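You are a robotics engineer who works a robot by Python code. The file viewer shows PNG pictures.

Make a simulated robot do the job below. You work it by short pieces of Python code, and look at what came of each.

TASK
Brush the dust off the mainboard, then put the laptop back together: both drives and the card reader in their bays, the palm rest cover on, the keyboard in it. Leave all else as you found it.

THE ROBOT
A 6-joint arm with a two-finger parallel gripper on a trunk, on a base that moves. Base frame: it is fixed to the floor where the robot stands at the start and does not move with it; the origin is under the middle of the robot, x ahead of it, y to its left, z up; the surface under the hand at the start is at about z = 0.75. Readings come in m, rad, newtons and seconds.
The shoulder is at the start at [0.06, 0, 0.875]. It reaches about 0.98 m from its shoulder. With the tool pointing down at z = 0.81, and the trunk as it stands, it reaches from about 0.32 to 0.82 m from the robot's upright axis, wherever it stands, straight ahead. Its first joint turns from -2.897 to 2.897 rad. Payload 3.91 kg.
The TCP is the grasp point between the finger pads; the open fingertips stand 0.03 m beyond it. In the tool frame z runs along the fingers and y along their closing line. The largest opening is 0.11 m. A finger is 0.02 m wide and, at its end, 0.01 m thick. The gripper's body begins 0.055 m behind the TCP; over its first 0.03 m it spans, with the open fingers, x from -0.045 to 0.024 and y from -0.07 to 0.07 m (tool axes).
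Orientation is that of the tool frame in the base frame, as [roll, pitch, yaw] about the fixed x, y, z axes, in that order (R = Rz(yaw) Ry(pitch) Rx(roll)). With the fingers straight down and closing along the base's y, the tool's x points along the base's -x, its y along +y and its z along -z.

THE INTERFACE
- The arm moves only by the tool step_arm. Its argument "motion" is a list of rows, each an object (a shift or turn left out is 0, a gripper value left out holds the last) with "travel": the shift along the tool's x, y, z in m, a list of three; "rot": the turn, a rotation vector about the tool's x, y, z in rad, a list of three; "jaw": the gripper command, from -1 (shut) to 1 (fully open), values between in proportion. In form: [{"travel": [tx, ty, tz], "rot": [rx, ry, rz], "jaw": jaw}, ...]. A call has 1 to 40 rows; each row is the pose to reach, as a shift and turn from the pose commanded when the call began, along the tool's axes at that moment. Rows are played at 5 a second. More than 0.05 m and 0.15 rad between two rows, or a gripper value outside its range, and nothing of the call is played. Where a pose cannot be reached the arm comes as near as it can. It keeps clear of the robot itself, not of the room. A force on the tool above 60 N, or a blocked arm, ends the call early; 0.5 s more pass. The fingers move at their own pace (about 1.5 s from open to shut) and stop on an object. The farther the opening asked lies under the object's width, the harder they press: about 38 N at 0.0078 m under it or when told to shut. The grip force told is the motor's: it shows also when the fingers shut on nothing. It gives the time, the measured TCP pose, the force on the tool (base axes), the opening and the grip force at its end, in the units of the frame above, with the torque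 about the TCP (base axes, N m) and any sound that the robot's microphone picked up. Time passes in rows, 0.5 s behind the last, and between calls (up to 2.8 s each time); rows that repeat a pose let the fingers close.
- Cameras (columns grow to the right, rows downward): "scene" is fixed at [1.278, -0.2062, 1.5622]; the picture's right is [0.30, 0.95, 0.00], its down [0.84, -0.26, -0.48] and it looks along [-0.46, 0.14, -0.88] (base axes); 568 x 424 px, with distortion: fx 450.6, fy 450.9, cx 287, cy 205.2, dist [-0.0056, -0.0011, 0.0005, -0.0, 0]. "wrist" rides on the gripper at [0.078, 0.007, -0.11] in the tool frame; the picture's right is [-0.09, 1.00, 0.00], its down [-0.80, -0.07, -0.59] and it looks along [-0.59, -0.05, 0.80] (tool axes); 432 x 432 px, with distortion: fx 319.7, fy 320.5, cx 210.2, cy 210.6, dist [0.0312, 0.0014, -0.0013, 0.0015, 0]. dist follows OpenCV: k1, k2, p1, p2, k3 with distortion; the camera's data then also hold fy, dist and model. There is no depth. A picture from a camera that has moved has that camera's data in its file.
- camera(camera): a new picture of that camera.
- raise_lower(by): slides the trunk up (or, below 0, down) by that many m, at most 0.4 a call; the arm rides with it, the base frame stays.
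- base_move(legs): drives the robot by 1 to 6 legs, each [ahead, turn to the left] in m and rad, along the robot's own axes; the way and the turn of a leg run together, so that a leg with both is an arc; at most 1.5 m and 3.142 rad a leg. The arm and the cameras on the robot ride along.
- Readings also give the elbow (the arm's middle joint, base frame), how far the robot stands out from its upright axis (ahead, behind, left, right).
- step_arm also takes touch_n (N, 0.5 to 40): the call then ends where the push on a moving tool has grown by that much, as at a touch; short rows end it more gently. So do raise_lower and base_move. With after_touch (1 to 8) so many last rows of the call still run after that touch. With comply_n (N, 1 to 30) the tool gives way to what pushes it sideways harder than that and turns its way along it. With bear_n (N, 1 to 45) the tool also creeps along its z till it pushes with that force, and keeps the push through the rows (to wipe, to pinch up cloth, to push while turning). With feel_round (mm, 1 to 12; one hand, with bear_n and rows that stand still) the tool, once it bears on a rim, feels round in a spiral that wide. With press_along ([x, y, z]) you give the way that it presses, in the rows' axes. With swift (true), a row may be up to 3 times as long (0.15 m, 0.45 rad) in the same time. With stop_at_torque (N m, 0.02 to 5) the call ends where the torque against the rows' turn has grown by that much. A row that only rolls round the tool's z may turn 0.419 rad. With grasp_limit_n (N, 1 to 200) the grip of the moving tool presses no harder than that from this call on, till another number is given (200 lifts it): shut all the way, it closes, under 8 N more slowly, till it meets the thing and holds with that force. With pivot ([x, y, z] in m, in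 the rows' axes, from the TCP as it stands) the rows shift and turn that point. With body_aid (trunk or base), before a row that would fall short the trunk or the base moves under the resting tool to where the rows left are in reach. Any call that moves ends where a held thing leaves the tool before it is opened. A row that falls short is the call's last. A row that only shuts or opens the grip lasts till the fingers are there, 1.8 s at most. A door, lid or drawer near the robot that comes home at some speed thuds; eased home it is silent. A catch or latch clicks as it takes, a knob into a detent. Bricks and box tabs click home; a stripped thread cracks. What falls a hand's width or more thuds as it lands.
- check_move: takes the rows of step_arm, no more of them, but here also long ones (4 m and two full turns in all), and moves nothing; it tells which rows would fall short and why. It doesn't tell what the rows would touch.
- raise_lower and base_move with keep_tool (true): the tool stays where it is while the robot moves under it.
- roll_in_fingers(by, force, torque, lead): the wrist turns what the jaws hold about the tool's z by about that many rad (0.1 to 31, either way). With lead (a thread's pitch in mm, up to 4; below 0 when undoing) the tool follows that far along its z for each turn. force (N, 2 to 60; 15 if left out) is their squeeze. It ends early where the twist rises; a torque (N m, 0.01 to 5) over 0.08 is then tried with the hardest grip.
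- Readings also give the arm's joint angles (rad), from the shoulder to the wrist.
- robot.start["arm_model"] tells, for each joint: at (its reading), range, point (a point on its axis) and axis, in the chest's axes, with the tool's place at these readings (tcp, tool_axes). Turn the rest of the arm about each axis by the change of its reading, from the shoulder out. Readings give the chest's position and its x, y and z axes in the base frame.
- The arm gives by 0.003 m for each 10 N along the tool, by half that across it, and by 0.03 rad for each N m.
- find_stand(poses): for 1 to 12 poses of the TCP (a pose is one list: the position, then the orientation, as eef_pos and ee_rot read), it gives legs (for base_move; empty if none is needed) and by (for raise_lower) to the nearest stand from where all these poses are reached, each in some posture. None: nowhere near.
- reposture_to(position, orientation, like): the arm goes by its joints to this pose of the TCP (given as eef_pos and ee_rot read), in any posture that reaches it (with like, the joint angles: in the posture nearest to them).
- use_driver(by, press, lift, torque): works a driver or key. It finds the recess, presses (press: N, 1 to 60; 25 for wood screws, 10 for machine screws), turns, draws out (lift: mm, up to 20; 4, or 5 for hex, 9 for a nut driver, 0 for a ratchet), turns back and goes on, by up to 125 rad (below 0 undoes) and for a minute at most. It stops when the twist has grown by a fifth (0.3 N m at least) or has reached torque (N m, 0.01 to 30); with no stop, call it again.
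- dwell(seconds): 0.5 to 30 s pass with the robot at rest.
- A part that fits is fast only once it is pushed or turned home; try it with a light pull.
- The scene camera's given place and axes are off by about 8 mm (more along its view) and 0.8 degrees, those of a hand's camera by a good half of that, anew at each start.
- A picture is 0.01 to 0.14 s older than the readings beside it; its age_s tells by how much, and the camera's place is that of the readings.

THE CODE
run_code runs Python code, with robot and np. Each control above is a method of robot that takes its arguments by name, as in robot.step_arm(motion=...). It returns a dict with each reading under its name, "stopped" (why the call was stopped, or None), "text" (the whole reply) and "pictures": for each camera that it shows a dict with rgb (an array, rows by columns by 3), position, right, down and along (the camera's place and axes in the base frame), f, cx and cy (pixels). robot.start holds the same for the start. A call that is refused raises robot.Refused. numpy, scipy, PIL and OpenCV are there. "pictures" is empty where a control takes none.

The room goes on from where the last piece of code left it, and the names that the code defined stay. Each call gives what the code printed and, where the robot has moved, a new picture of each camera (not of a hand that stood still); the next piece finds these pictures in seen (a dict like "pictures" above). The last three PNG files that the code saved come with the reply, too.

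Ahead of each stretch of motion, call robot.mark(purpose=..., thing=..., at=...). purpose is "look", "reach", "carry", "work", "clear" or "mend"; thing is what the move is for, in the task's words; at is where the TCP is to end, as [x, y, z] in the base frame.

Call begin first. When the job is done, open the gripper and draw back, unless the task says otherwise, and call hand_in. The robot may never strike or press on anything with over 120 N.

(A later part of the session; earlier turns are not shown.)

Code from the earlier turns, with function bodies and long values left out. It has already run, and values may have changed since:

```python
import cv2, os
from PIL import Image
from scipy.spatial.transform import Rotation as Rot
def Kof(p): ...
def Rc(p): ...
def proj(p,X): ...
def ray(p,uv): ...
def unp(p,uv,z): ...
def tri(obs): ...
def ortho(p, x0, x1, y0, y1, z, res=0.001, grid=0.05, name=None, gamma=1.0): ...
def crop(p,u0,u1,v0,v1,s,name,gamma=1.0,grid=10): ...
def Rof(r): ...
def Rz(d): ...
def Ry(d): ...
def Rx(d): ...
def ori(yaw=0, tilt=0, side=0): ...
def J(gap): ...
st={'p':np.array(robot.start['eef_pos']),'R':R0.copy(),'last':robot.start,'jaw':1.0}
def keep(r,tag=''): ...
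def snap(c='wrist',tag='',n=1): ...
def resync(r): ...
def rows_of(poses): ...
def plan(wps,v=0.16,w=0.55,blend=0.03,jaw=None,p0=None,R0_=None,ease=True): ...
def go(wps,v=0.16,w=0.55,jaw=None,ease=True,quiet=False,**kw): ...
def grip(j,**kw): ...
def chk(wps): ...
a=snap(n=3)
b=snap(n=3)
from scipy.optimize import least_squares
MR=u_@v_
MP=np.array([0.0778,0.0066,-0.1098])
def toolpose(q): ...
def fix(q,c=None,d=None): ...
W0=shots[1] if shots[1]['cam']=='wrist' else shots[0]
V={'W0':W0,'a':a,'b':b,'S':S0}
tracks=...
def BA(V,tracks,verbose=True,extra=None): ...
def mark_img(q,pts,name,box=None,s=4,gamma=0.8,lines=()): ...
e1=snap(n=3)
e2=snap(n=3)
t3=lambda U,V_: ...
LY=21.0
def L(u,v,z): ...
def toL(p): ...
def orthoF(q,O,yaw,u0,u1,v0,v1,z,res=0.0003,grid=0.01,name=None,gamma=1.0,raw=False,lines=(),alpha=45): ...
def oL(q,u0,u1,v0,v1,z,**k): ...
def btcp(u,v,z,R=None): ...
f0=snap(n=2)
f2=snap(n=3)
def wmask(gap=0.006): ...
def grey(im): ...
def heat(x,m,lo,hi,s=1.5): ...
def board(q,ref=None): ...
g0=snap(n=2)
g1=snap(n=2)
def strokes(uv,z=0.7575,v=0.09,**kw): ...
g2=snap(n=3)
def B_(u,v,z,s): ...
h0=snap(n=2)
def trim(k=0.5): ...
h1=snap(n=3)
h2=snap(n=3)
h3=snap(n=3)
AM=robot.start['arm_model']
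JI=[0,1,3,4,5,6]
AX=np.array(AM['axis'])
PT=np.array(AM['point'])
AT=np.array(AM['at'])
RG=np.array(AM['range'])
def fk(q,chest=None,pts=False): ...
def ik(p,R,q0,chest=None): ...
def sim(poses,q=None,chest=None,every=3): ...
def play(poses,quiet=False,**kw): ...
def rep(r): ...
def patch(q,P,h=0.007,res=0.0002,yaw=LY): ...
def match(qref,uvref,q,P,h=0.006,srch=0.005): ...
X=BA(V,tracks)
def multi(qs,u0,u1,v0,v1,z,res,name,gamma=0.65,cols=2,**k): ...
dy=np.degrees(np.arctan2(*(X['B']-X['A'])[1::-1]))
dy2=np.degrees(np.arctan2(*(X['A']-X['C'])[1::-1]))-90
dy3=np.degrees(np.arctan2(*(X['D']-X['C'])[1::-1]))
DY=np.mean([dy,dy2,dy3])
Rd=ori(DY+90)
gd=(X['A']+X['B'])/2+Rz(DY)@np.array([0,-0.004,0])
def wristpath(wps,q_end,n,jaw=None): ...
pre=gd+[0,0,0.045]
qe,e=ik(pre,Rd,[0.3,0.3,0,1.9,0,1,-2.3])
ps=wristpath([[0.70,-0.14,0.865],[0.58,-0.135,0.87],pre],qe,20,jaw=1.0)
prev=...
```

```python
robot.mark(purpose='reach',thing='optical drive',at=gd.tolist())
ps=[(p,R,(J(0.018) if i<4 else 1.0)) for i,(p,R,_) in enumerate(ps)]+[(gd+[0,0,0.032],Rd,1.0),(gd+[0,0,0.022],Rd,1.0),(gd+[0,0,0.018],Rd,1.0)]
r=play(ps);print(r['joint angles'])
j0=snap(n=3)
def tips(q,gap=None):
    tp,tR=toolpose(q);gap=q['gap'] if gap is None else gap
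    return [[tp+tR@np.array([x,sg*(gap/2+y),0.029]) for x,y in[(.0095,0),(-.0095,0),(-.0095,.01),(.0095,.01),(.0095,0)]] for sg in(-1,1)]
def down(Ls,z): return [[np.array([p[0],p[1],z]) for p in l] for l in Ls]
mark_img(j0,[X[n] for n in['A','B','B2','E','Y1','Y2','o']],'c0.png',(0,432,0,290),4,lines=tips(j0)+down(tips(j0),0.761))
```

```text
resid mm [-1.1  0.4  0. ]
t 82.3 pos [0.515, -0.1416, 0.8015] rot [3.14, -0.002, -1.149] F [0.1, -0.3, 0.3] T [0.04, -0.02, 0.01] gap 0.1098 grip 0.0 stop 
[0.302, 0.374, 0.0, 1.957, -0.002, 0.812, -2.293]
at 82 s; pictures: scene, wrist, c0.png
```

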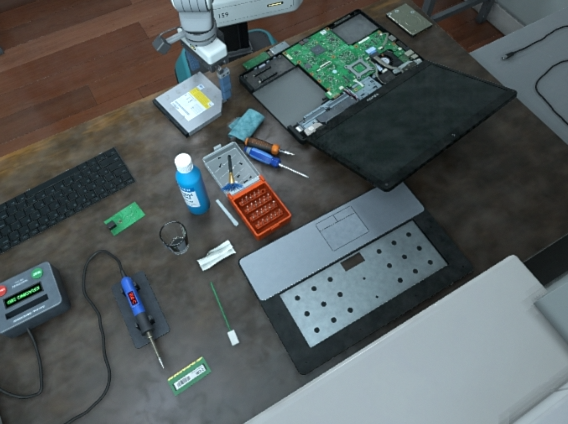

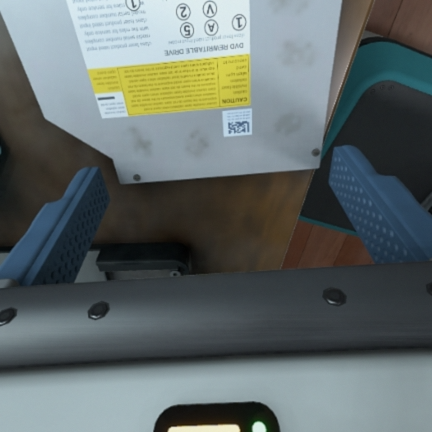

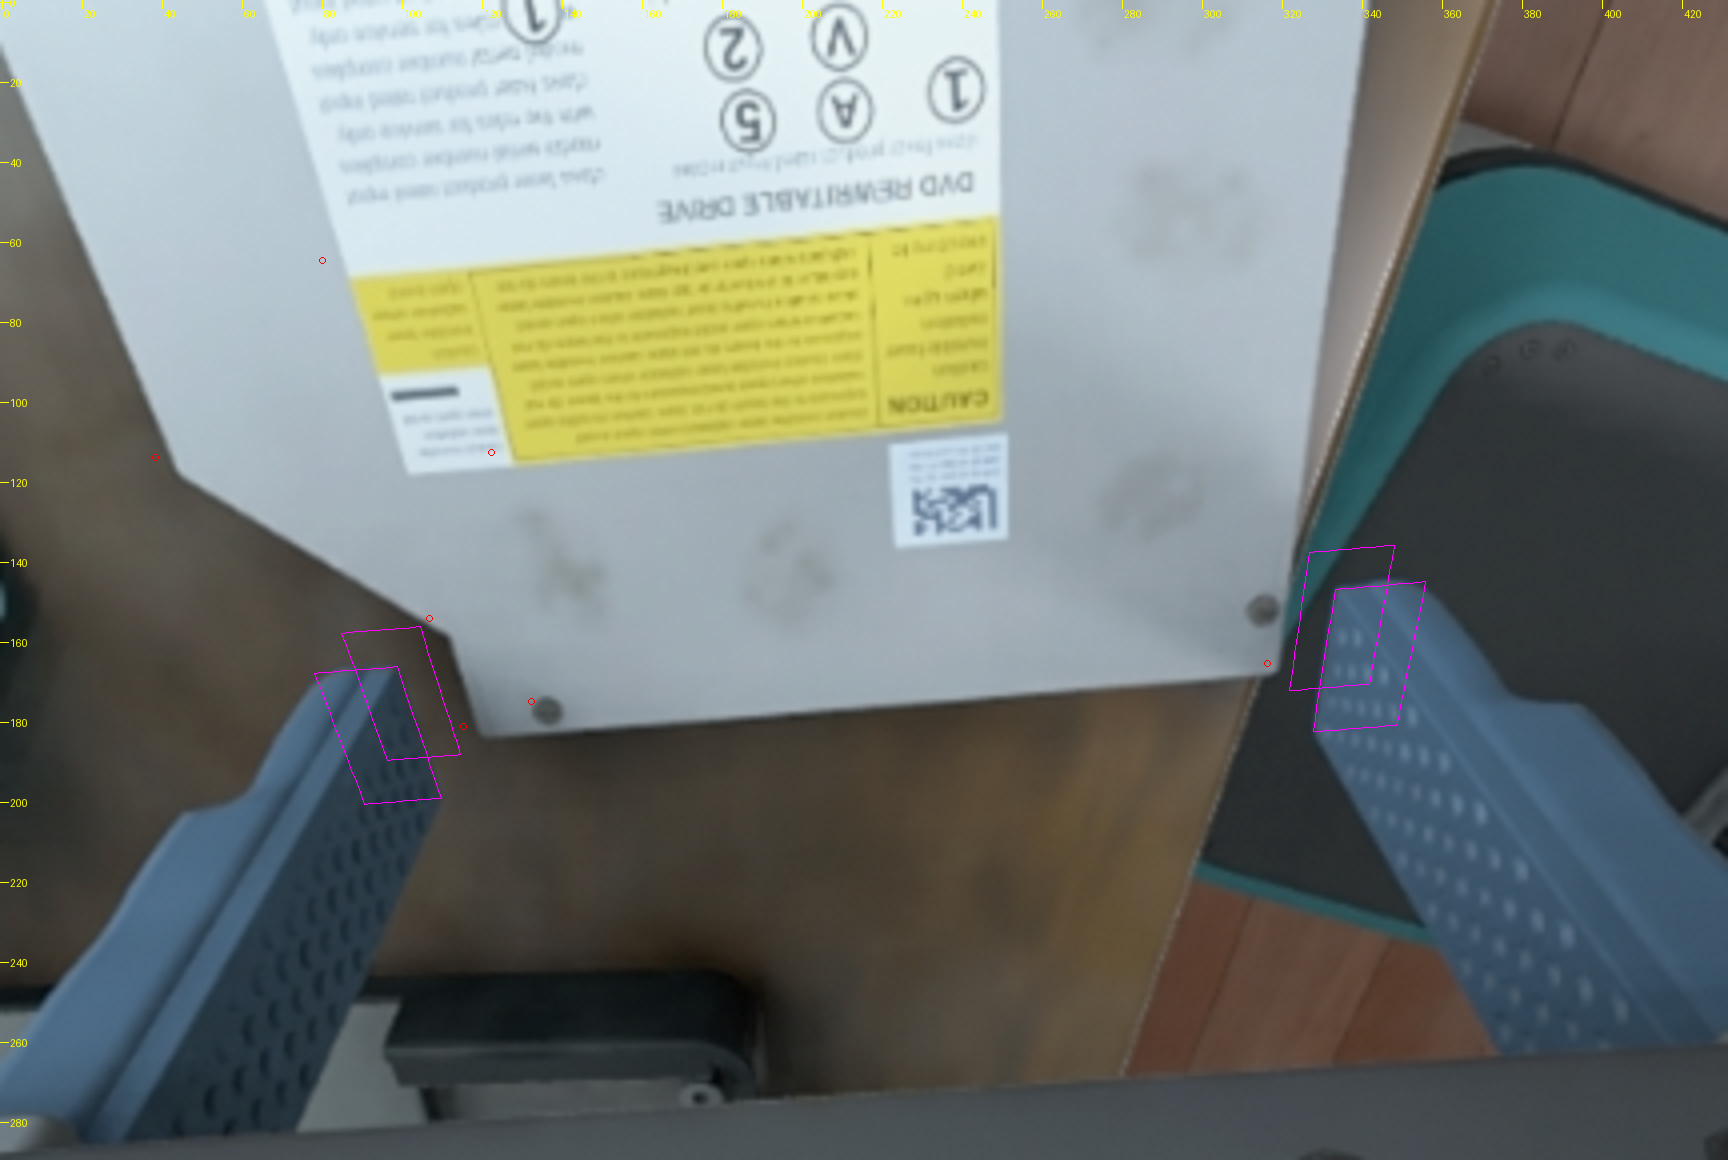

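```python
t4=lambda U,V_,s=4,u0=0,v0=0:((U+.5)/s-.5+u0,(V_+.5)/s-.5+v0)
V['j0']=j0
for n,uv in dict(A=(1279,673),B=(482,738),B2=(450,636),E=(177,474),Y1=(350,279),Y2=(514,466),o=(547,711),c1=(955,90)).items(): tracks[n]['j0']=t4(*uv)
tracks['post1']['j0']=t4(700,1098)
X=BA(V,tracks)
for n in['A','B','B2','C','D','E','Y1','o','c1','post1']: print(n,np.round(X[n],4),{k:float(np.round(np.abs(proj(fix(V[k]),X[n])-uv).max(),1)) for k,uv in tracks[n].items()})
print(j0['d']*1000)
def inT(q,P):
    """world point -> tool frame of that shot (as corrected)"""
    f_=fix(q);n_=fix(q,d=np.zeros(6));tp,tR=toolpose(q)
    c=Rc(f_)@(np.asarray(P)-f_['position']);return tR.T@(n_['position']+Rc(n_).T@c-tp)
for n in['A','B','B2','E','C','D']: print(n,np.round(inT(j0,X[n])*1000,1))
print(st['p'],toolpose(j0)[0])
```

```text
rms 0.513978754668683 w [-0.0024 -0.0024  0.0021 -0.0003 -0.0002 -0.0021] s [ 0.0099  0.0031  0.0167  0.0027  0.0027 -0.0031] [-0.00054771 -0.0009647 ]
sd [0.0004 0.0006 0.0005 0.0025 0.0019 0.0014 0.0031 0.0036 0.0025 0.0037
 0.0031 0.0021]
A [ 0.464  -0.1588  0.7612] {'S': 0.1, 'W0': 0.1, 'j0': 0.1}
B [ 0.5594 -0.1159  0.7617] {'S': 0.4, 'W0': 0.2, 'a': 0.1, 'e1': 0.0, 'j0': 0.2}
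B2 [ 0.5659 -0.1294  0.7611] {'S': 0.2, 'W0': 0.3, 'a': 0.4, 'e1': 0.5, 'j0': 0.3}
C [ 0.5157 -0.2738  0.7611] {'S': 0.1, 'W0': 0.0}
D [ 0.6349 -0.2203  0.7608] {'S': 0.7, 'W0': 0.2, 'a': 0.1, 'b': 0.2}
E [ 0.5985 -0.1398  0.7612] {'S': 0.3, 'W0': 0.1, 'a': 0.4, 'e1': 0.6, 'j0': 0.2}
Y1 [ 0.582  -0.168   0.7615] {'S': 0.1, 'W0': 0.2, 'a': 0.3, 'j0': 0.3}
o [ 0.5519 -0.1231  0.762 ] {'W0': 0.1, 'a': 0.2, 'j0': 0.1}
c1 [ 0.5276 -0.2051  0.7613] {'W0': 0.2, 'a': 0.3, 'j0': 0.3}
post1 [ 0.5137 -0.0603  0.7635] {'e1': 0.2, 'W0': 0.2, 'j0': 0.3}
[ 1.50390132 -0.45580836  0.26625558 -0.72289952 -1.55627986 -0.88863776]
A [-6.8 53.3 39.1]
B [ -6.8 -51.3  38.9]
B2 [  8.1 -51.7  39.5]
E [ 31.1 -77.1  39.6]
C [119.2  53.4  39.6]
D [119.4 -77.3  40.2]
[ 0.51433407 -0.14137875  0.8015    ] [ 0.5135349  -0.1425788   0.80027624]
at 82 s; pictures: none, as the robot has not moved
```

```python
pd=st['p']+st['R']@np.array([-0.0022,0.001,0.0175])
r=go([(pd+[0,0,0.011],Rd,0.04),(pd,Rd,0.025)],touch_n=5)
if not r['stopped']:
    r=grip(-1)
    j1=snap(n=2)
    mark_img(j1,[],'c0.png',(0,432,0,290),4)
```

```text
resid mm [-1.  -0.6 -0.2]
t 83.7 pos [0.5135, -0.1392, 0.7842] rot [3.14, -0.002, -1.149] F [0.2, 0.7, 2.0] T [0.04, -0.11, 0.04] gap 0.1098 grip 0.4 stop 
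resid mm [ 0.7 -0.5  0.4]
t 84.8 pos [0.5122, -0.1391, 0.7837] rot [-3.137, 0.003, -1.149] F [0.0, 1.4, 3.0] T [0.18, -0.16, 0.05] gap 0.1047 grip 37.6 stop 
    ['mean force: [-0.04, 0.36, 2.26]']
at 85 s; pictures: scene, wrist, c0.png
```

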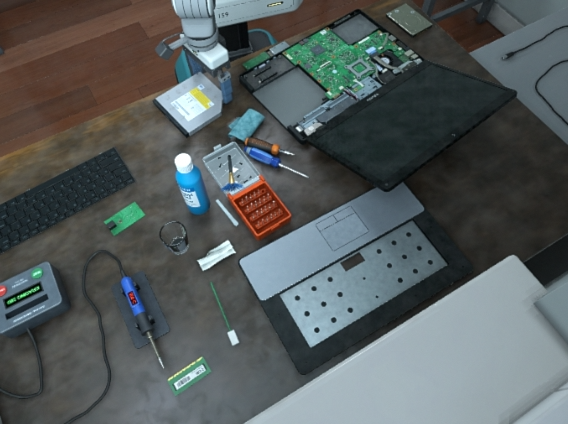

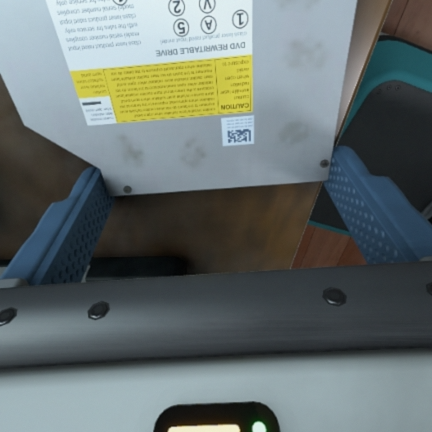

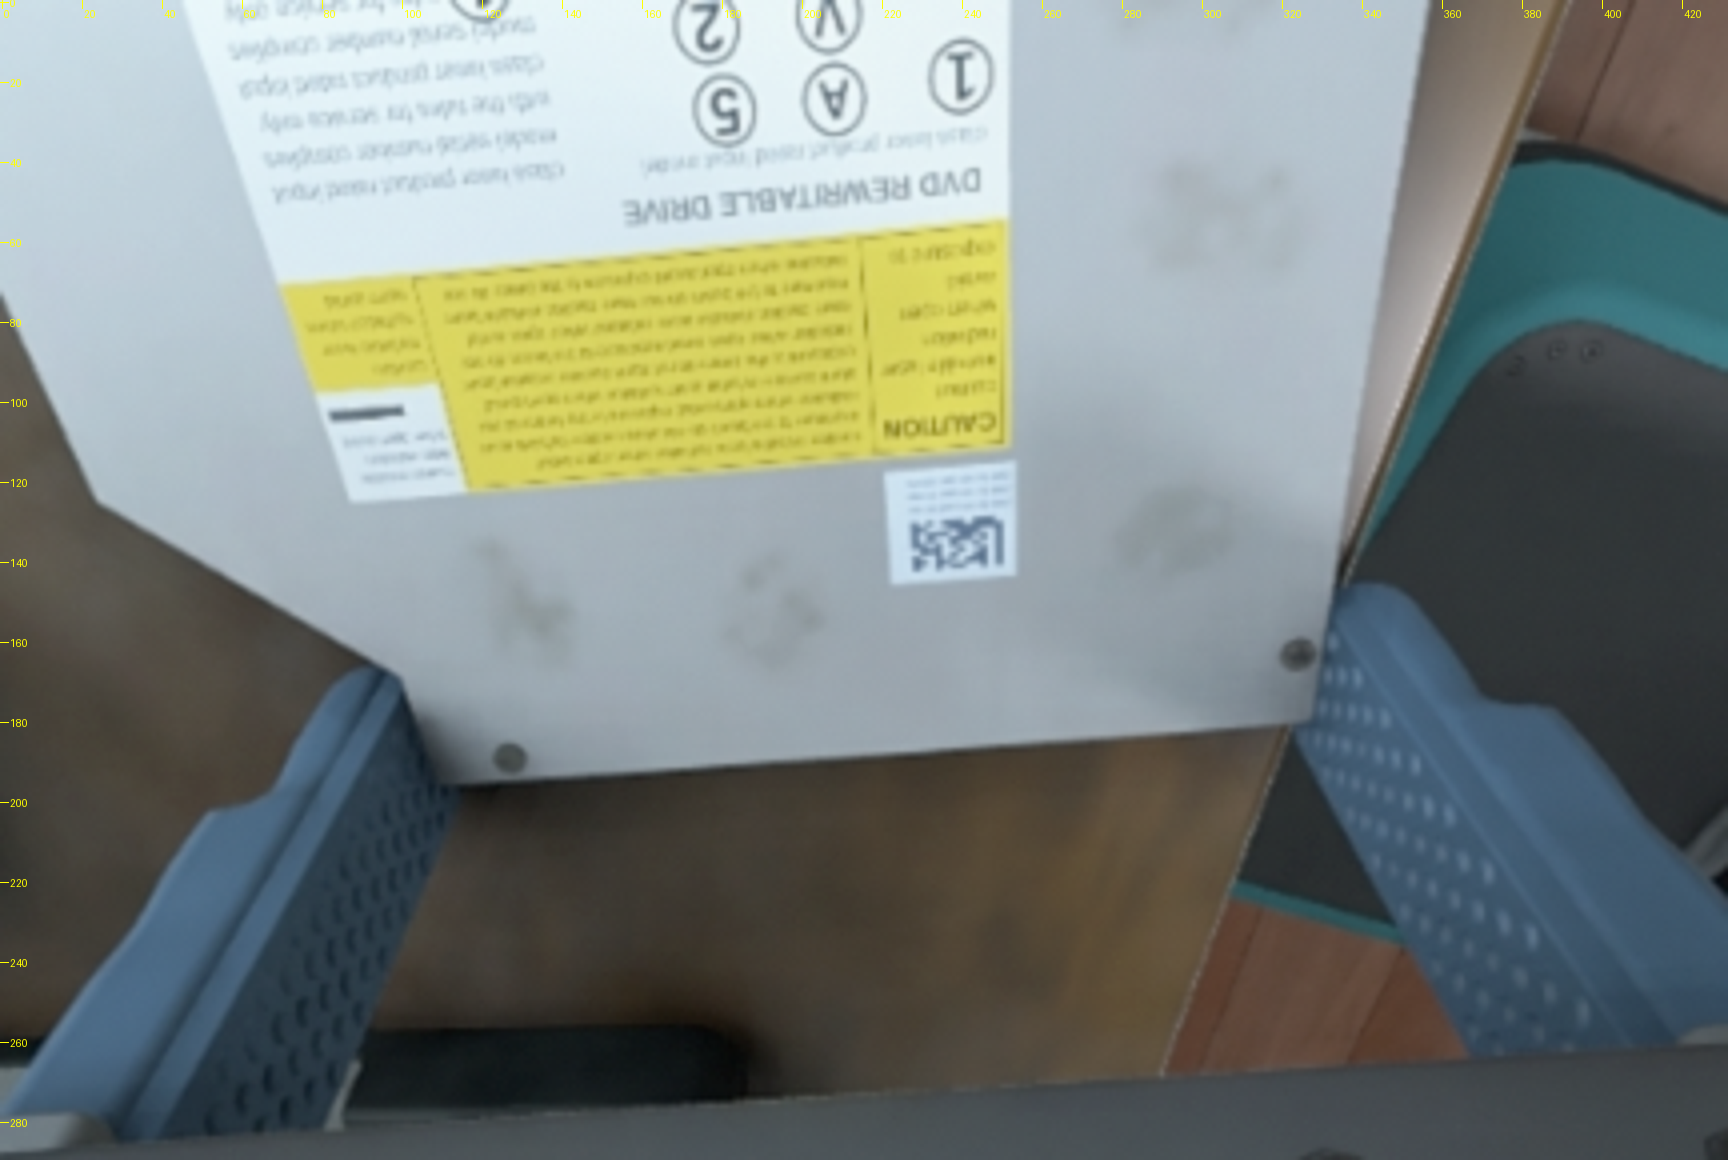

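```python
def tcam(q):
    """the corrected camera in the tool frame"""
    o=dict(q);o['position']=MP.copy();o['right'],o['down'],o['along']=MR;o.pop('d',None);o.pop('fixed',None);return fix(o)
def fitpose(q,model,uvs,x0=None):
    c_=tcam(q);M=np.array(model);U=np.array(uvs)
    f=lambda x:(proj(c_,M@Rot.from_rotvec(x[3:]).as_matrix().T+x[:3])-U).ravel()
    o=least_squares(f,np.zeros(6) if x0 is None else x0,x_scale=0.01);return o.x,np.round(o.fun,1)
# drive model, in the tool frame of j0, from j0's own pixels on the plane of its top
c_=tcam(j0)
dm_uv=dict(A=(1279,673),B=(482,738),B2=(450,636),E=(177,474),Y1=(350,279),Y2=(514,466),o=(547,711),c1=(955,90),o2=(1263,610),Y3=(998,215),Y4=(1001,420),q=(895,547))
DM={n:unp(c_,t4(*uv),0.0394) for n,uv in dm_uv.items()}
ob=dict(A=(1311,719),B=(440,786),E=(96,502),Y1=(279,285),Y2=(468,493),o=(510,757),c1=(960,77),o2=(1297,653),Y3=(1007,218),Y4=(1011,446),q=(891,584))
x,e=fitpose(j1,[DM[n] for n in ob],[t4(*ob[n]) for n in ob]);print(x*1000,np.degrees(x[3:]),e)
for n in['A','B','B2','E']: print(n,np.round((Rot.from_rotvec(x[3:]).apply(DM[n])+x[:3])*1000,1))
```

```text
[  2.61914005  -0.98892864 -16.01213315  -3.92031916   8.05132239
   2.60855394] [-0.22461774  0.46130679  0.14945913] [ 0.3  0.2 -0.  -0.1 -0.4 -0.3  0.3  0.4  0.2  0.2  0.1  0.  -0.  -0.1
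 -0.2 -0.1  0.1  0.1 -0.4 -0.1  0.1 -0.2]
A [-4.1 52.6 23.2]
B [ -4.  -52.2  23.6]
B2 [ 11.1 -52.3  23.5]
E [ 34.2 -77.9  23.4]
at 85 s; pictures: none, as the robot has not moved
```

```python
robot.mark(purpose='carry',thing='optical drive',at=L(0.1205,0.107,0.79).tolist())
r=go([(pd+[0,0,0.012],Rd,0.03),(pd+[0,0,0.045],Rd,0.06)])
j2=snap(n=2);s12=snap('scene',n=2)
mark_img(j2,[],'c0.png',(0,432,0,290),4)
crop(s12,140,280,30,140,9,'c1.png',gamma=0.8)
```

```text
resid mm [-0.2  1.5  1. ]
t 86.6 pos [0.5127, -0.1413, 0.828] rot [3.14, 0.002, -1.147] F [0.0, -0.5, -1.6] T [0.12, 0.09, 0.01] gap 0.1047 grip 38.1 stop
at 87 s; pictures: scene, wrist, c0.png, c1.png
```

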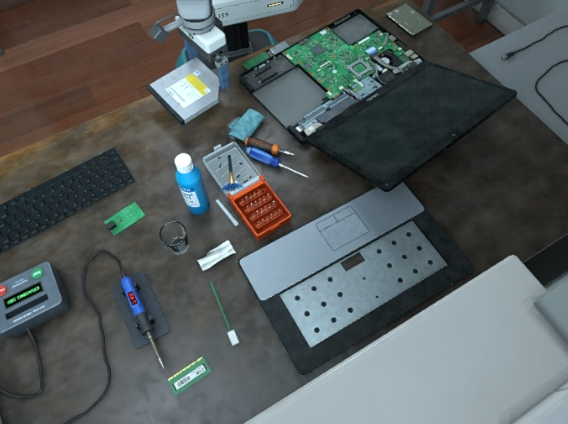

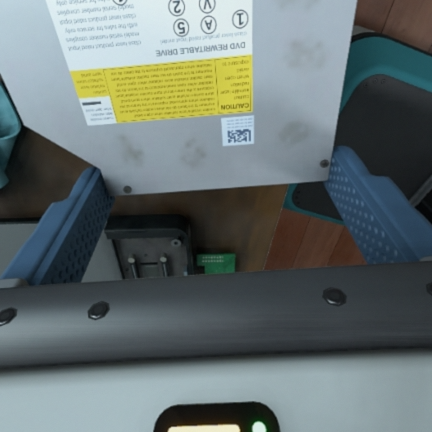

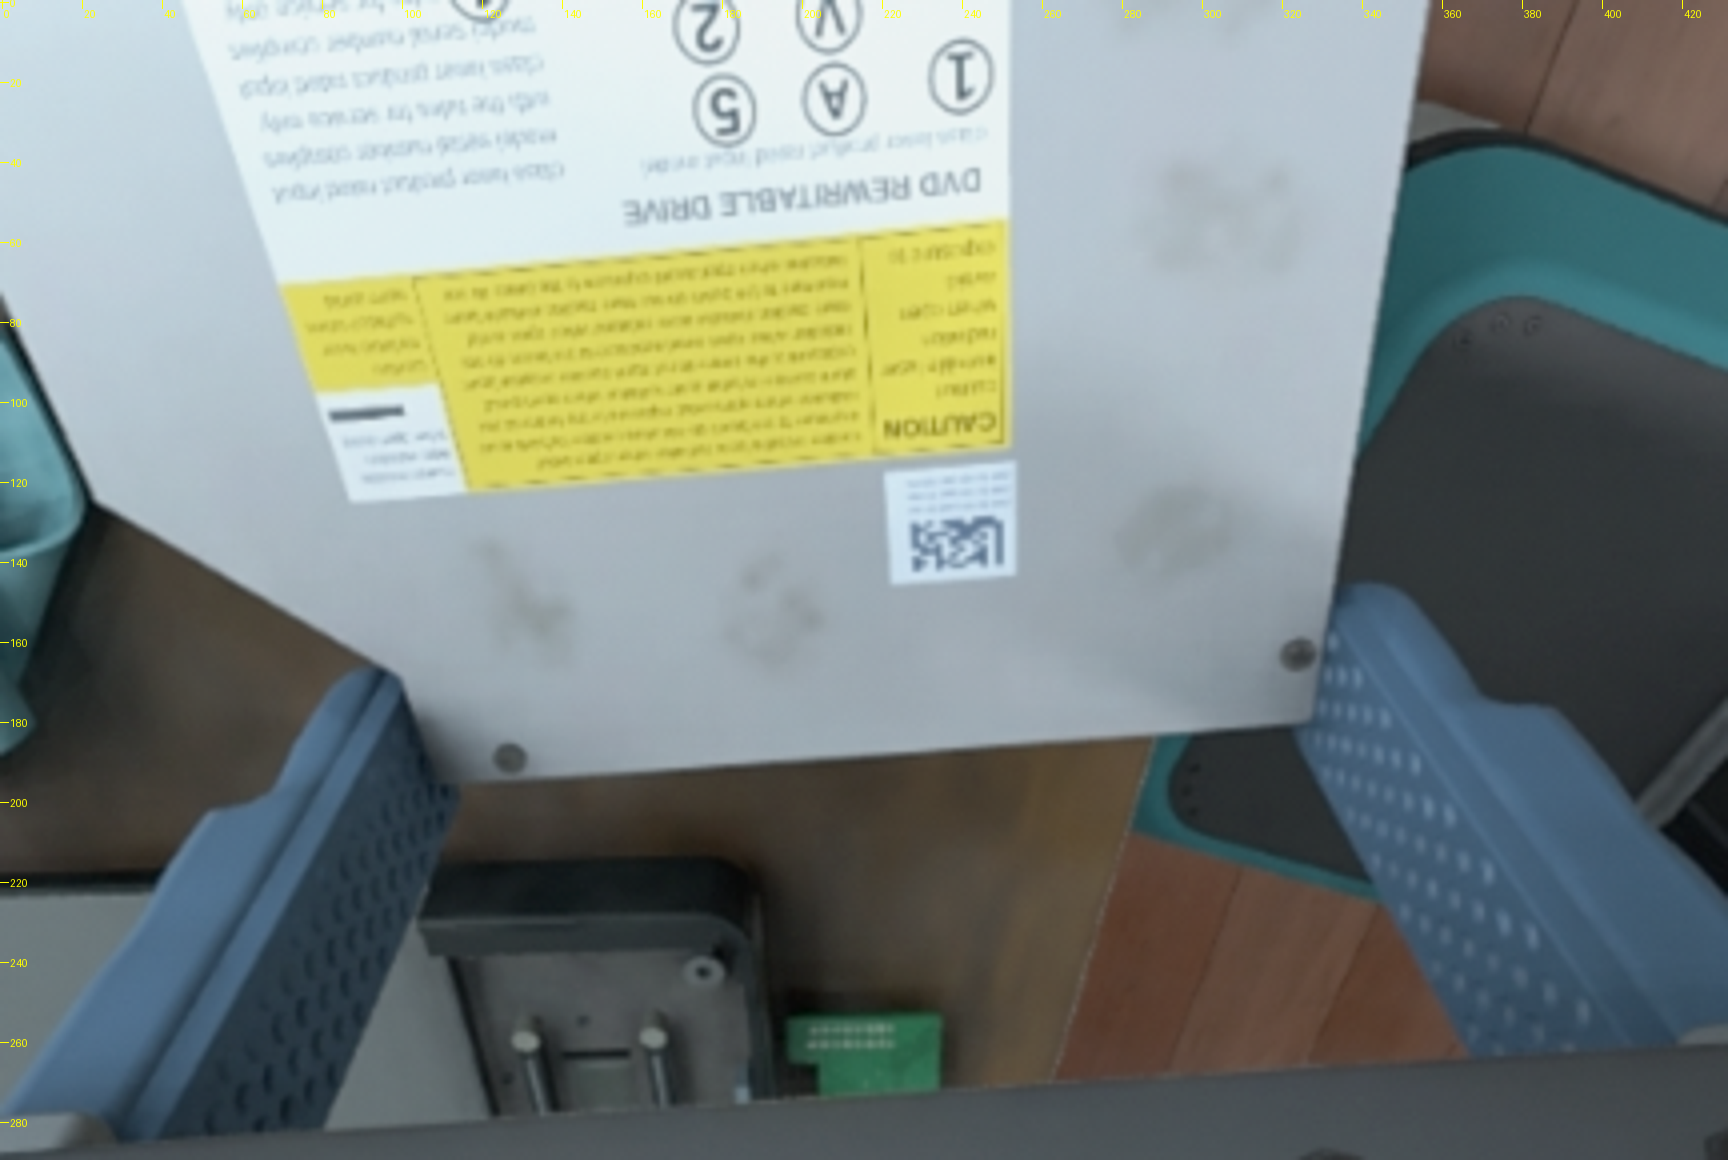

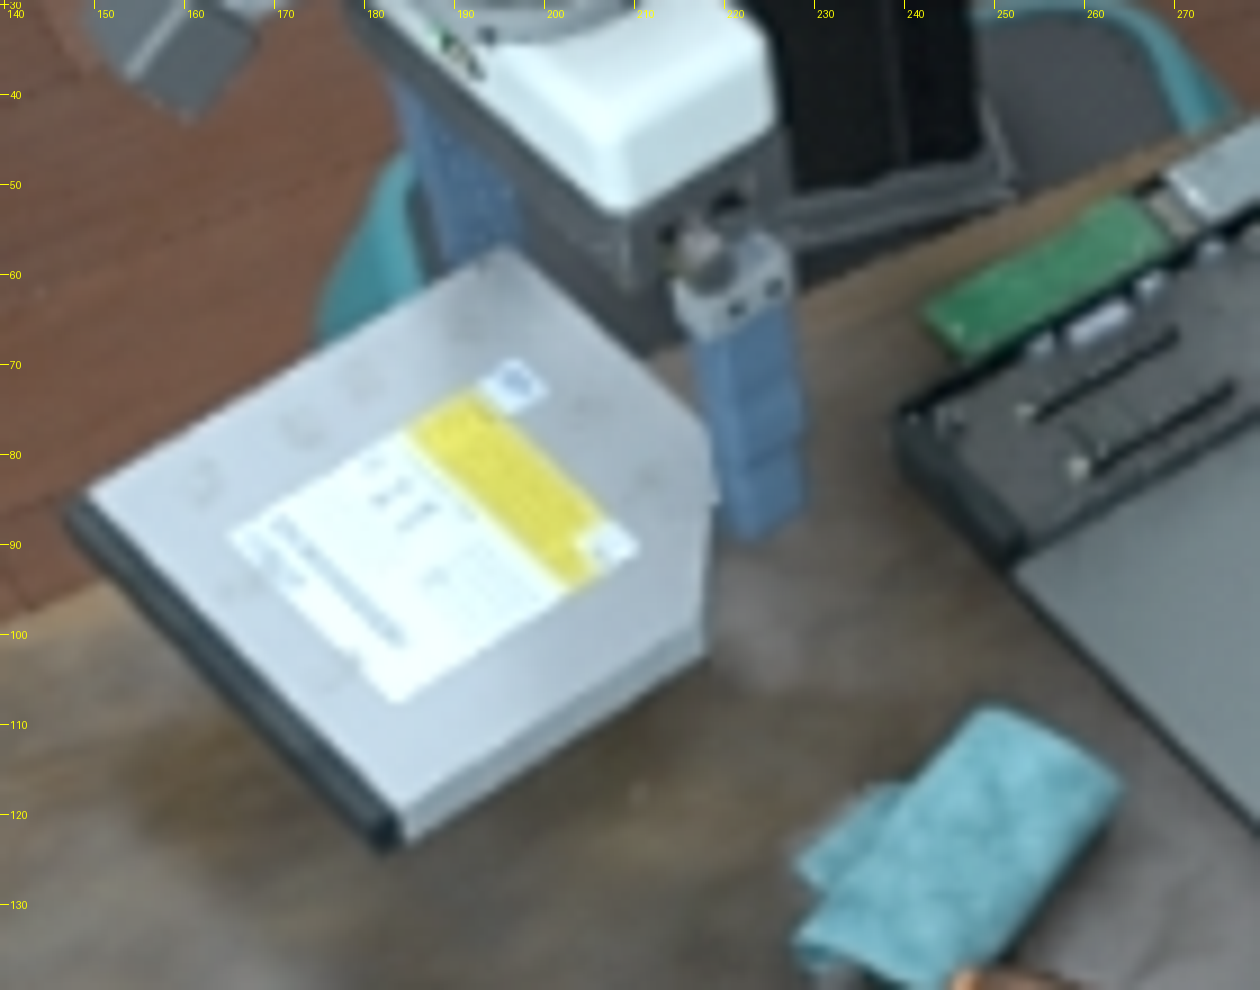

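```python
LY2=21.1
Ro=ori(LY2+90)
r=go([(L(0.115,0.09,0.83),Ro,0.12),(L(0.1205,0.1085,0.822),Ro,0.06),(L(0.1205,0.1085,0.807),Ro,0.05)])
j3=snap(n=3);s13=snap('scene',n=3)
def relocate(q,names,srch=0.005,mask=None):
    """match known board features in a new shot; returns their offsets (u,v mm) and sets the shot's correction"""
    out={}
    for n in names:
        rk='e1' if 'e1' in tracks[n] else 'e2'
        uv=match(V[rk],tracks[n][rk],q,X[n],h=0.005,srch=srch)
        if uv is not None: out[n]=uv;print(n,np.round(uv,1),np.round((toL(unp(fix(q),uv,X[n][2]))-toL(X[n]))*1000,1))
    return out
_wm=wmask
def wmask():
    m=np.full((432,432),255,np.uint8);cv2.fillPoly(m,[np.array([[0,284],[432,256],[432,432],[0,432]])],0);return m
o_=relocate(j3,['h1','h2','h3','h4','h5','post2','p2','ch3','wc'])
mark_img(j3,[X[n] for n in['h1','h2','h3','h4','h5','post2','p2','p1']],'c0.png',(0,432,0,290),4,lines=[[L(0.0665,0.0,0.7595),L(0.0665,0.131,0.7595)]])
crop(s13,230,350,30,150,9,'c1.png',gamma=0.8)
```

```text
resid mm [-0.7  0.4 -0.7]
t 89.7 pos [0.5743, 0.0641, 0.8077] rot [-3.14, 0.005, -1.202] F [0.4, -0.3, -1.6] T [0.11, 0.1, -0.02] gap 0.1047 grip 37.6 stop 
h1 [402.1 186.5] [-0.1  0.3  0. ]
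h2 [316.8 204.2] [0.  0.5 0. ]
h3 [231.6 207.9] [-0.2  0.6  0. ]
h4 [184.2 211.6] [-0.3  0.6  0. ]
h5 [128.1 214.2] [-0.4  0.8  0. ]
post2 [411.6 158.5] [0.  0.6 0. ]
wc [231.8 236.9] [-0.4  0.5  0. ]
at 90 s; pictures: scene, wrist, c0.png, c1.png
```

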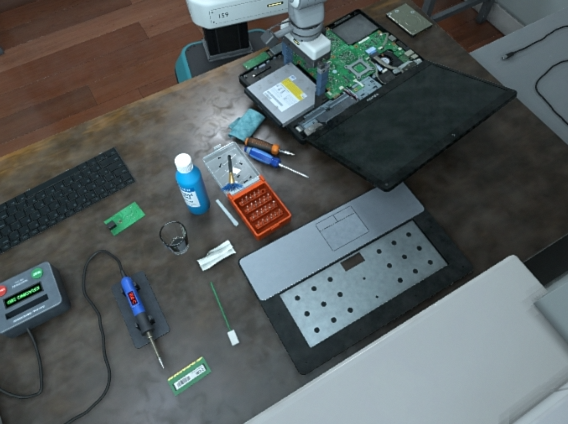

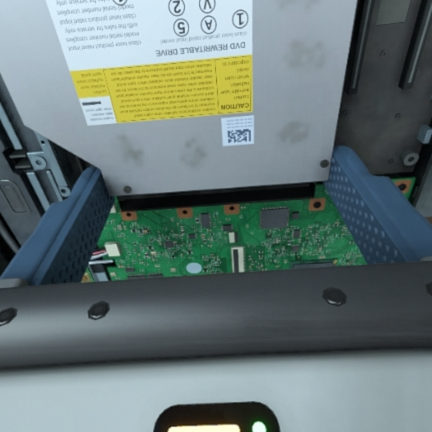

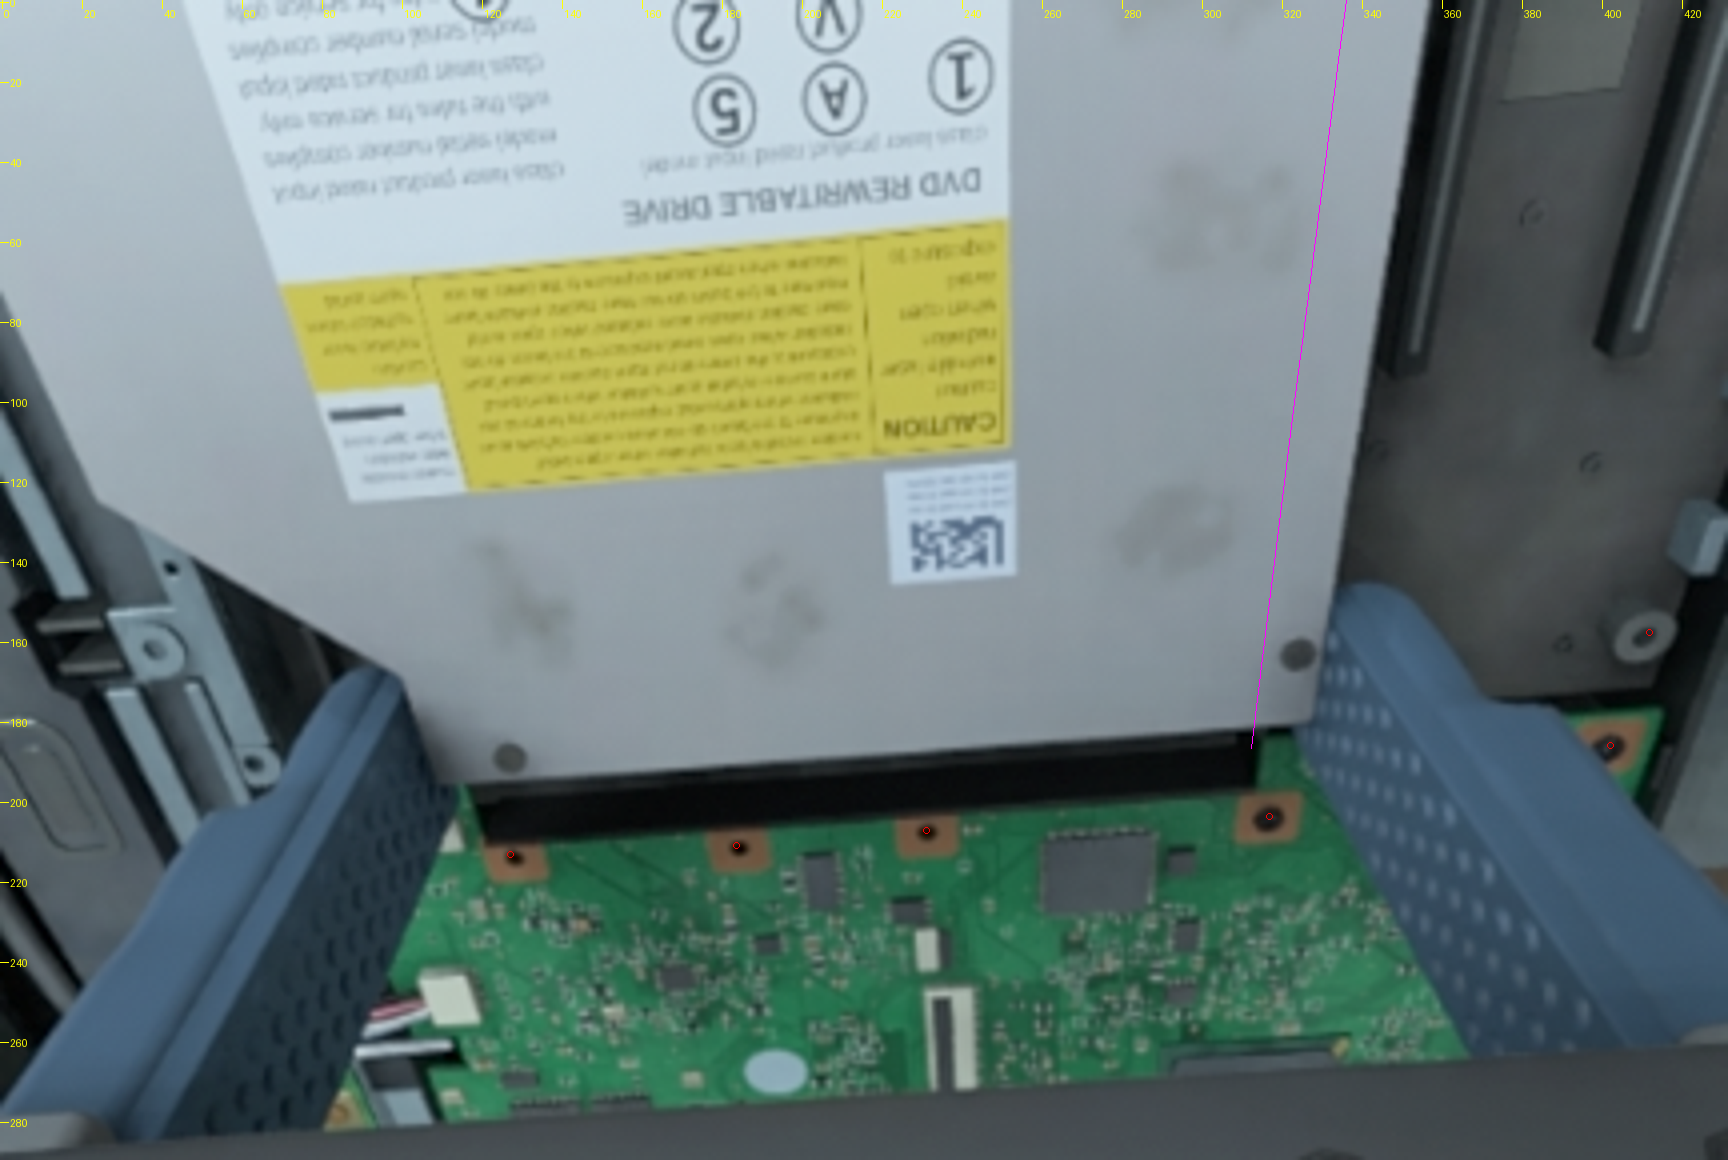

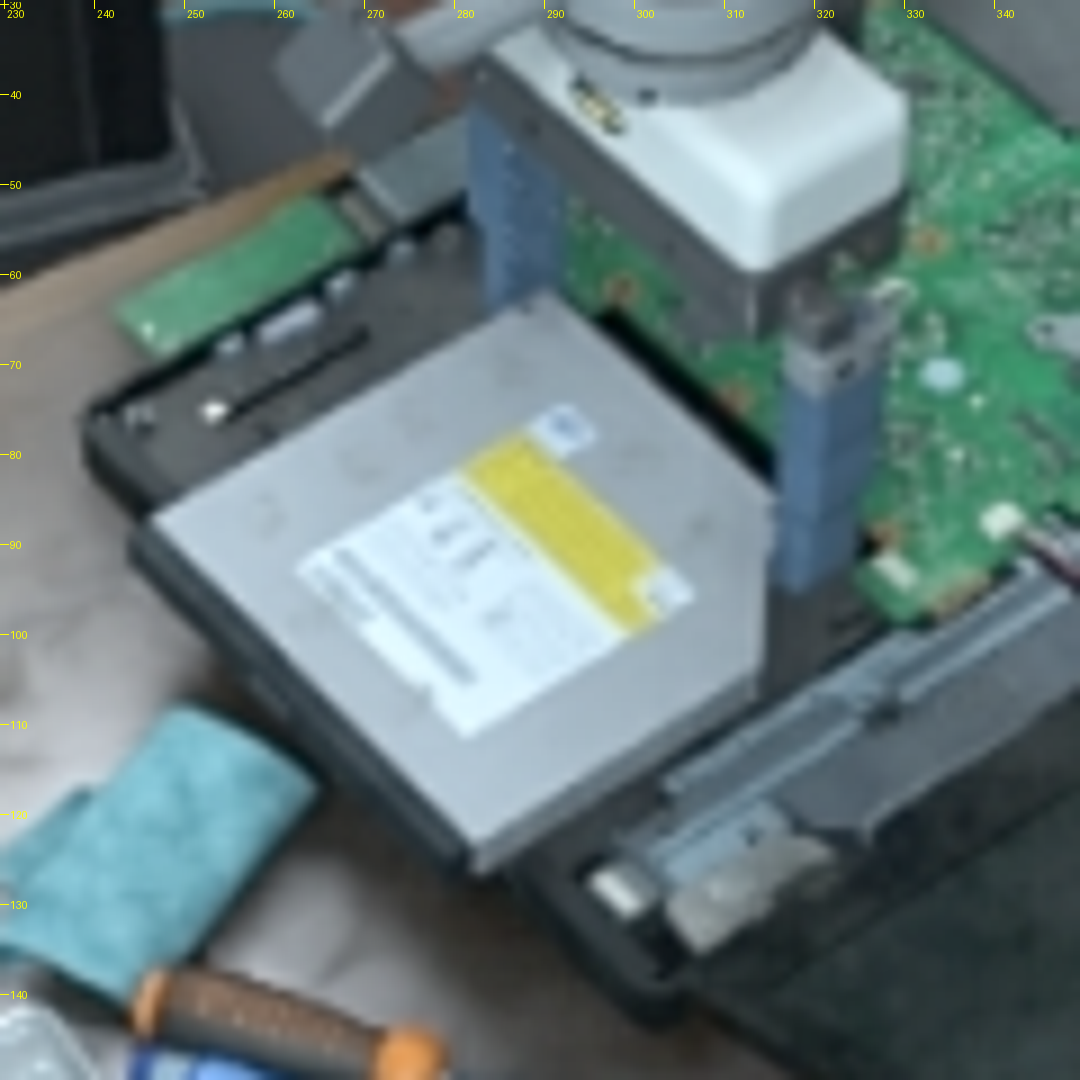

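```python
p_=st['p'].copy()
r=go([(p_+[0,0,-0.0225],Ro)],v=0.02,ease=False,touch_n=4)
print(toL(r['eef_pos']))
j4=snap(n=2);s14=snap('scene',n=3)
mark_img(j4,[X[n] for n in['h1','h2','h3','h4','h5','post2','p2','p1']],'c0.png',(0,432,0,290),3)
crop(s14,230,350,30,150,9,'c1.png',gamma=0.8)
```

```text
t 91.3 pos [0.5734, 0.0639, 0.7944] rot [-3.14, -0.004, -1.203] F [0.2, -0.6, -1.1] T [0.1, 0.06, 0.01] gap 0.1047 grip 38.3 stop stopped in row 6: the force on the tool changed by as much a
[0.12009395 0.10803802 0.7944    ]
at 91 s; pictures: scene, wrist, c0.png, c1.png
```

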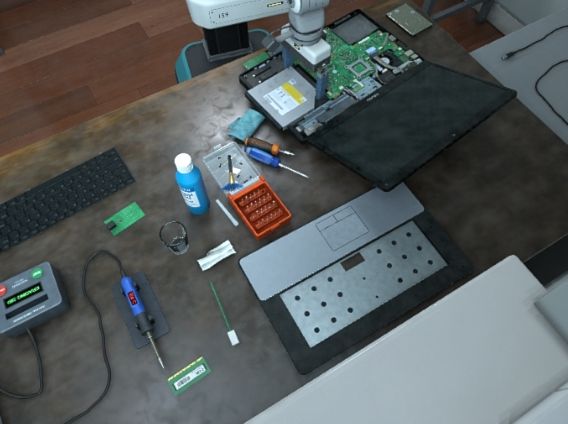

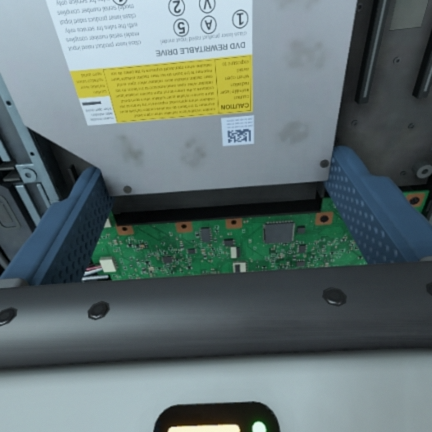

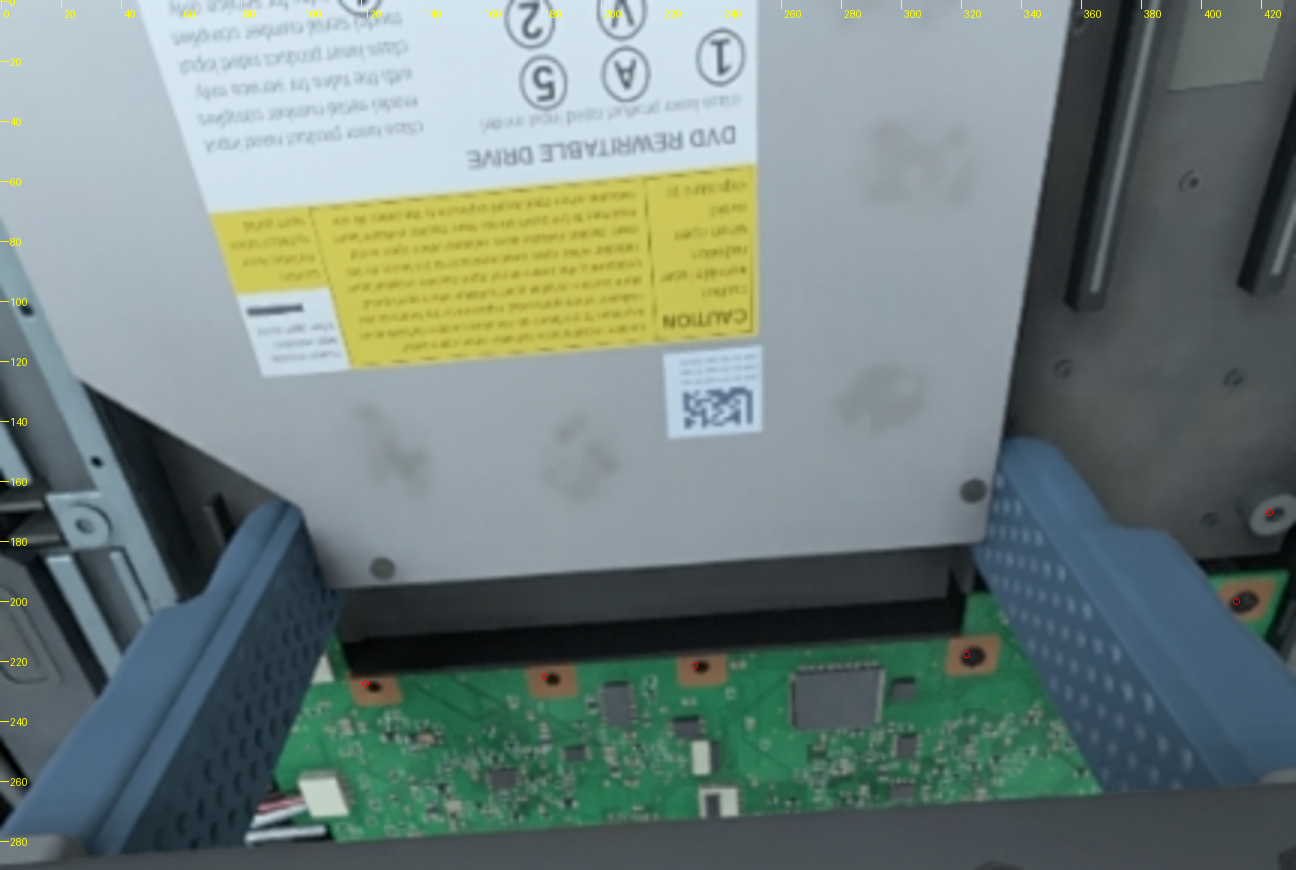

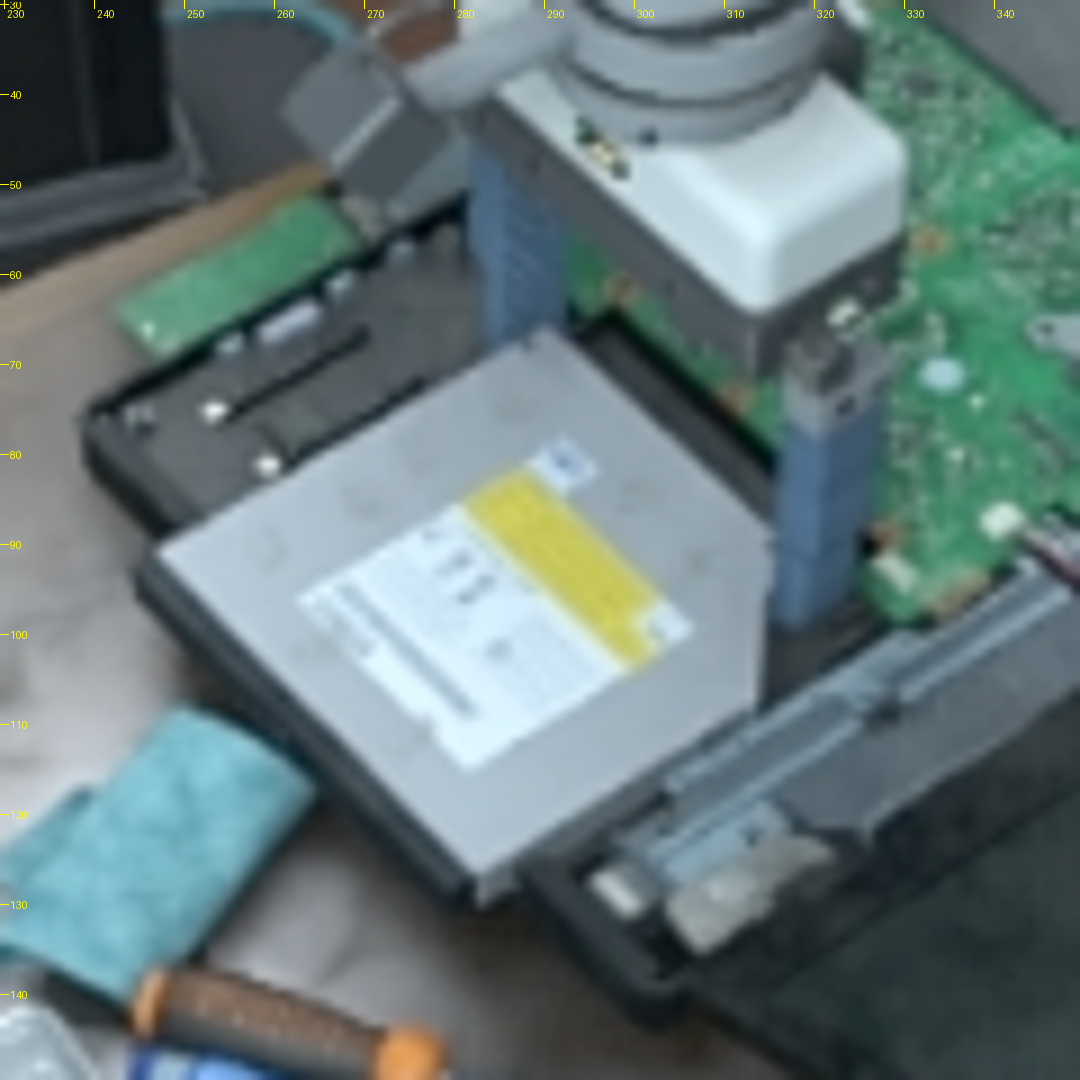

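```python
Fw=np.array([0,0,-1.6]);Tw=np.array([0.11,0.09,0])
def where(r,F0=Fw,T0=Tw):
    F=np.array(r.get('mean force',r['wrist_force']))-F0;T=np.array(r['ft_torque'])-T0
    o=np.cross(F,T)/F.dot(F);print('F in L',np.round(Rz(LY).T@F,2),'line through L',np.round(toL(np.array(r['eef_pos'])+o)*1000,0))
p_=st['p'].copy()
r=play([(p_+[0,0,-0.0008],st['R'],None),(p_+[0,0,-0.0015],st['R'],None)]+[(p_+[0,0,-0.0015],st['R'],None)]*2)
where(r)
```

```text
resid mm [-0.2 -0.1 -1.2]
t 92.2 pos [0.5736, 0.064, 0.7941] rot [3.135, -0.005, -1.204] F [0.7, -0.8, 2.7] T [0.04, 0.3, 0.04] gap 0.1047 grip 37.7 stop 
    ['mean force: [0.93, -0.34, 2.32]']
F in L [ 0.75 -0.65  3.92] line through L [ 66. 109. 805.]
at 92 s; pictures: scene, wrist
```

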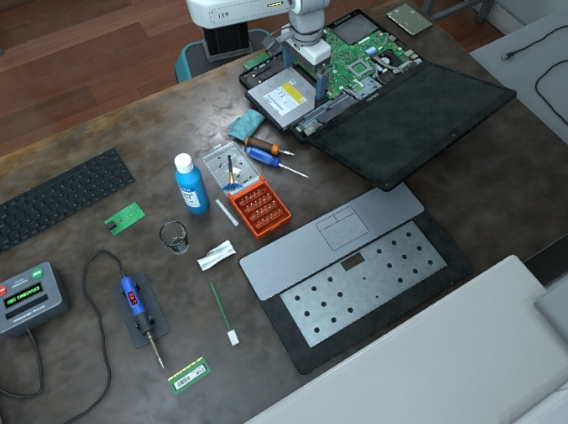

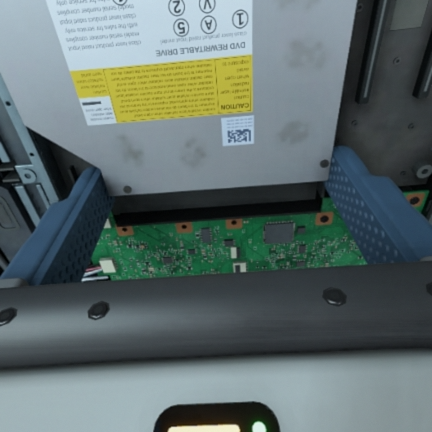

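```python
j5=snap(n=4)
o_=relocate(j5,['h1','h2','h3','h4','h5','post2','wc'])
for n,uv in o_.items(): tracks[n]['j5']=uv
V['j5']=j5
for n,uv in relocate(j3,['h1','h2','h3','h4','h5','post2','wc']).items(): tracks[n]['j3']=uv
V['j3']=j3
X=BA(V,tracks)
crop(j5,290,360,150,230,14,'c0.png',gamma=0.55)
crop(h0,370,432,130,210,14,'c1.png',gamma=0.55)
crop(f0,130,200,30,70,16,'c2.png',gamma=0.55)
print(toL(X['h2']),toL(X['h1']))
```

```text
h1 [414.5 200.1] [-0.3  1.1  0. ]
h2 [324.1 218.4] [-0.1  1.3  0. ]
h3 [233.8 222.3] [-0.1  1.4  0. ]
h4 [183.6 226.3] [0.  1.5 0. ]
h5 [124.  229.4] [0.1 1.9 0. ]
wc [233.8 252.1] [-0.2  1.3  0. ]
h1 [402.1 186.5] [-0.1  0.3  0. ]
h2 [316.8 204.2] [0.  0.5 0. ]
h3 [231.6 207.9] [-0.2  0.6  0. ]
h4 [184.2 211.6] [-0.3  0.6  0. ]
h5 [128.1 214.2] [-0.4  0.8  0. ]
post2 [411.6 158.5] [0.  0.6 0. ]
wc [231.8 236.9] [-0.4  0.5  0. ]
rms 0.5051747130059453 w [-0.0025 -0.0025  0.0019  0.0002 -0.0008 -0.0025] s [ 0.0095  0.0032  0.0168  0.0024  0.002  -0.0025] [-0.00051867 -0.00090926]
sd [0.0004 0.0006 0.0005 0.0024 0.0018 0.0014 0.0031 0.0036 0.0024 0.0036
 0.003  0.002 ]
[0.06450746 0.13935188 0.76498514] [0.02034865 0.13165559 0.76502593]
at 92 s; pictures: c0.png, c1.png, c2.png
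```

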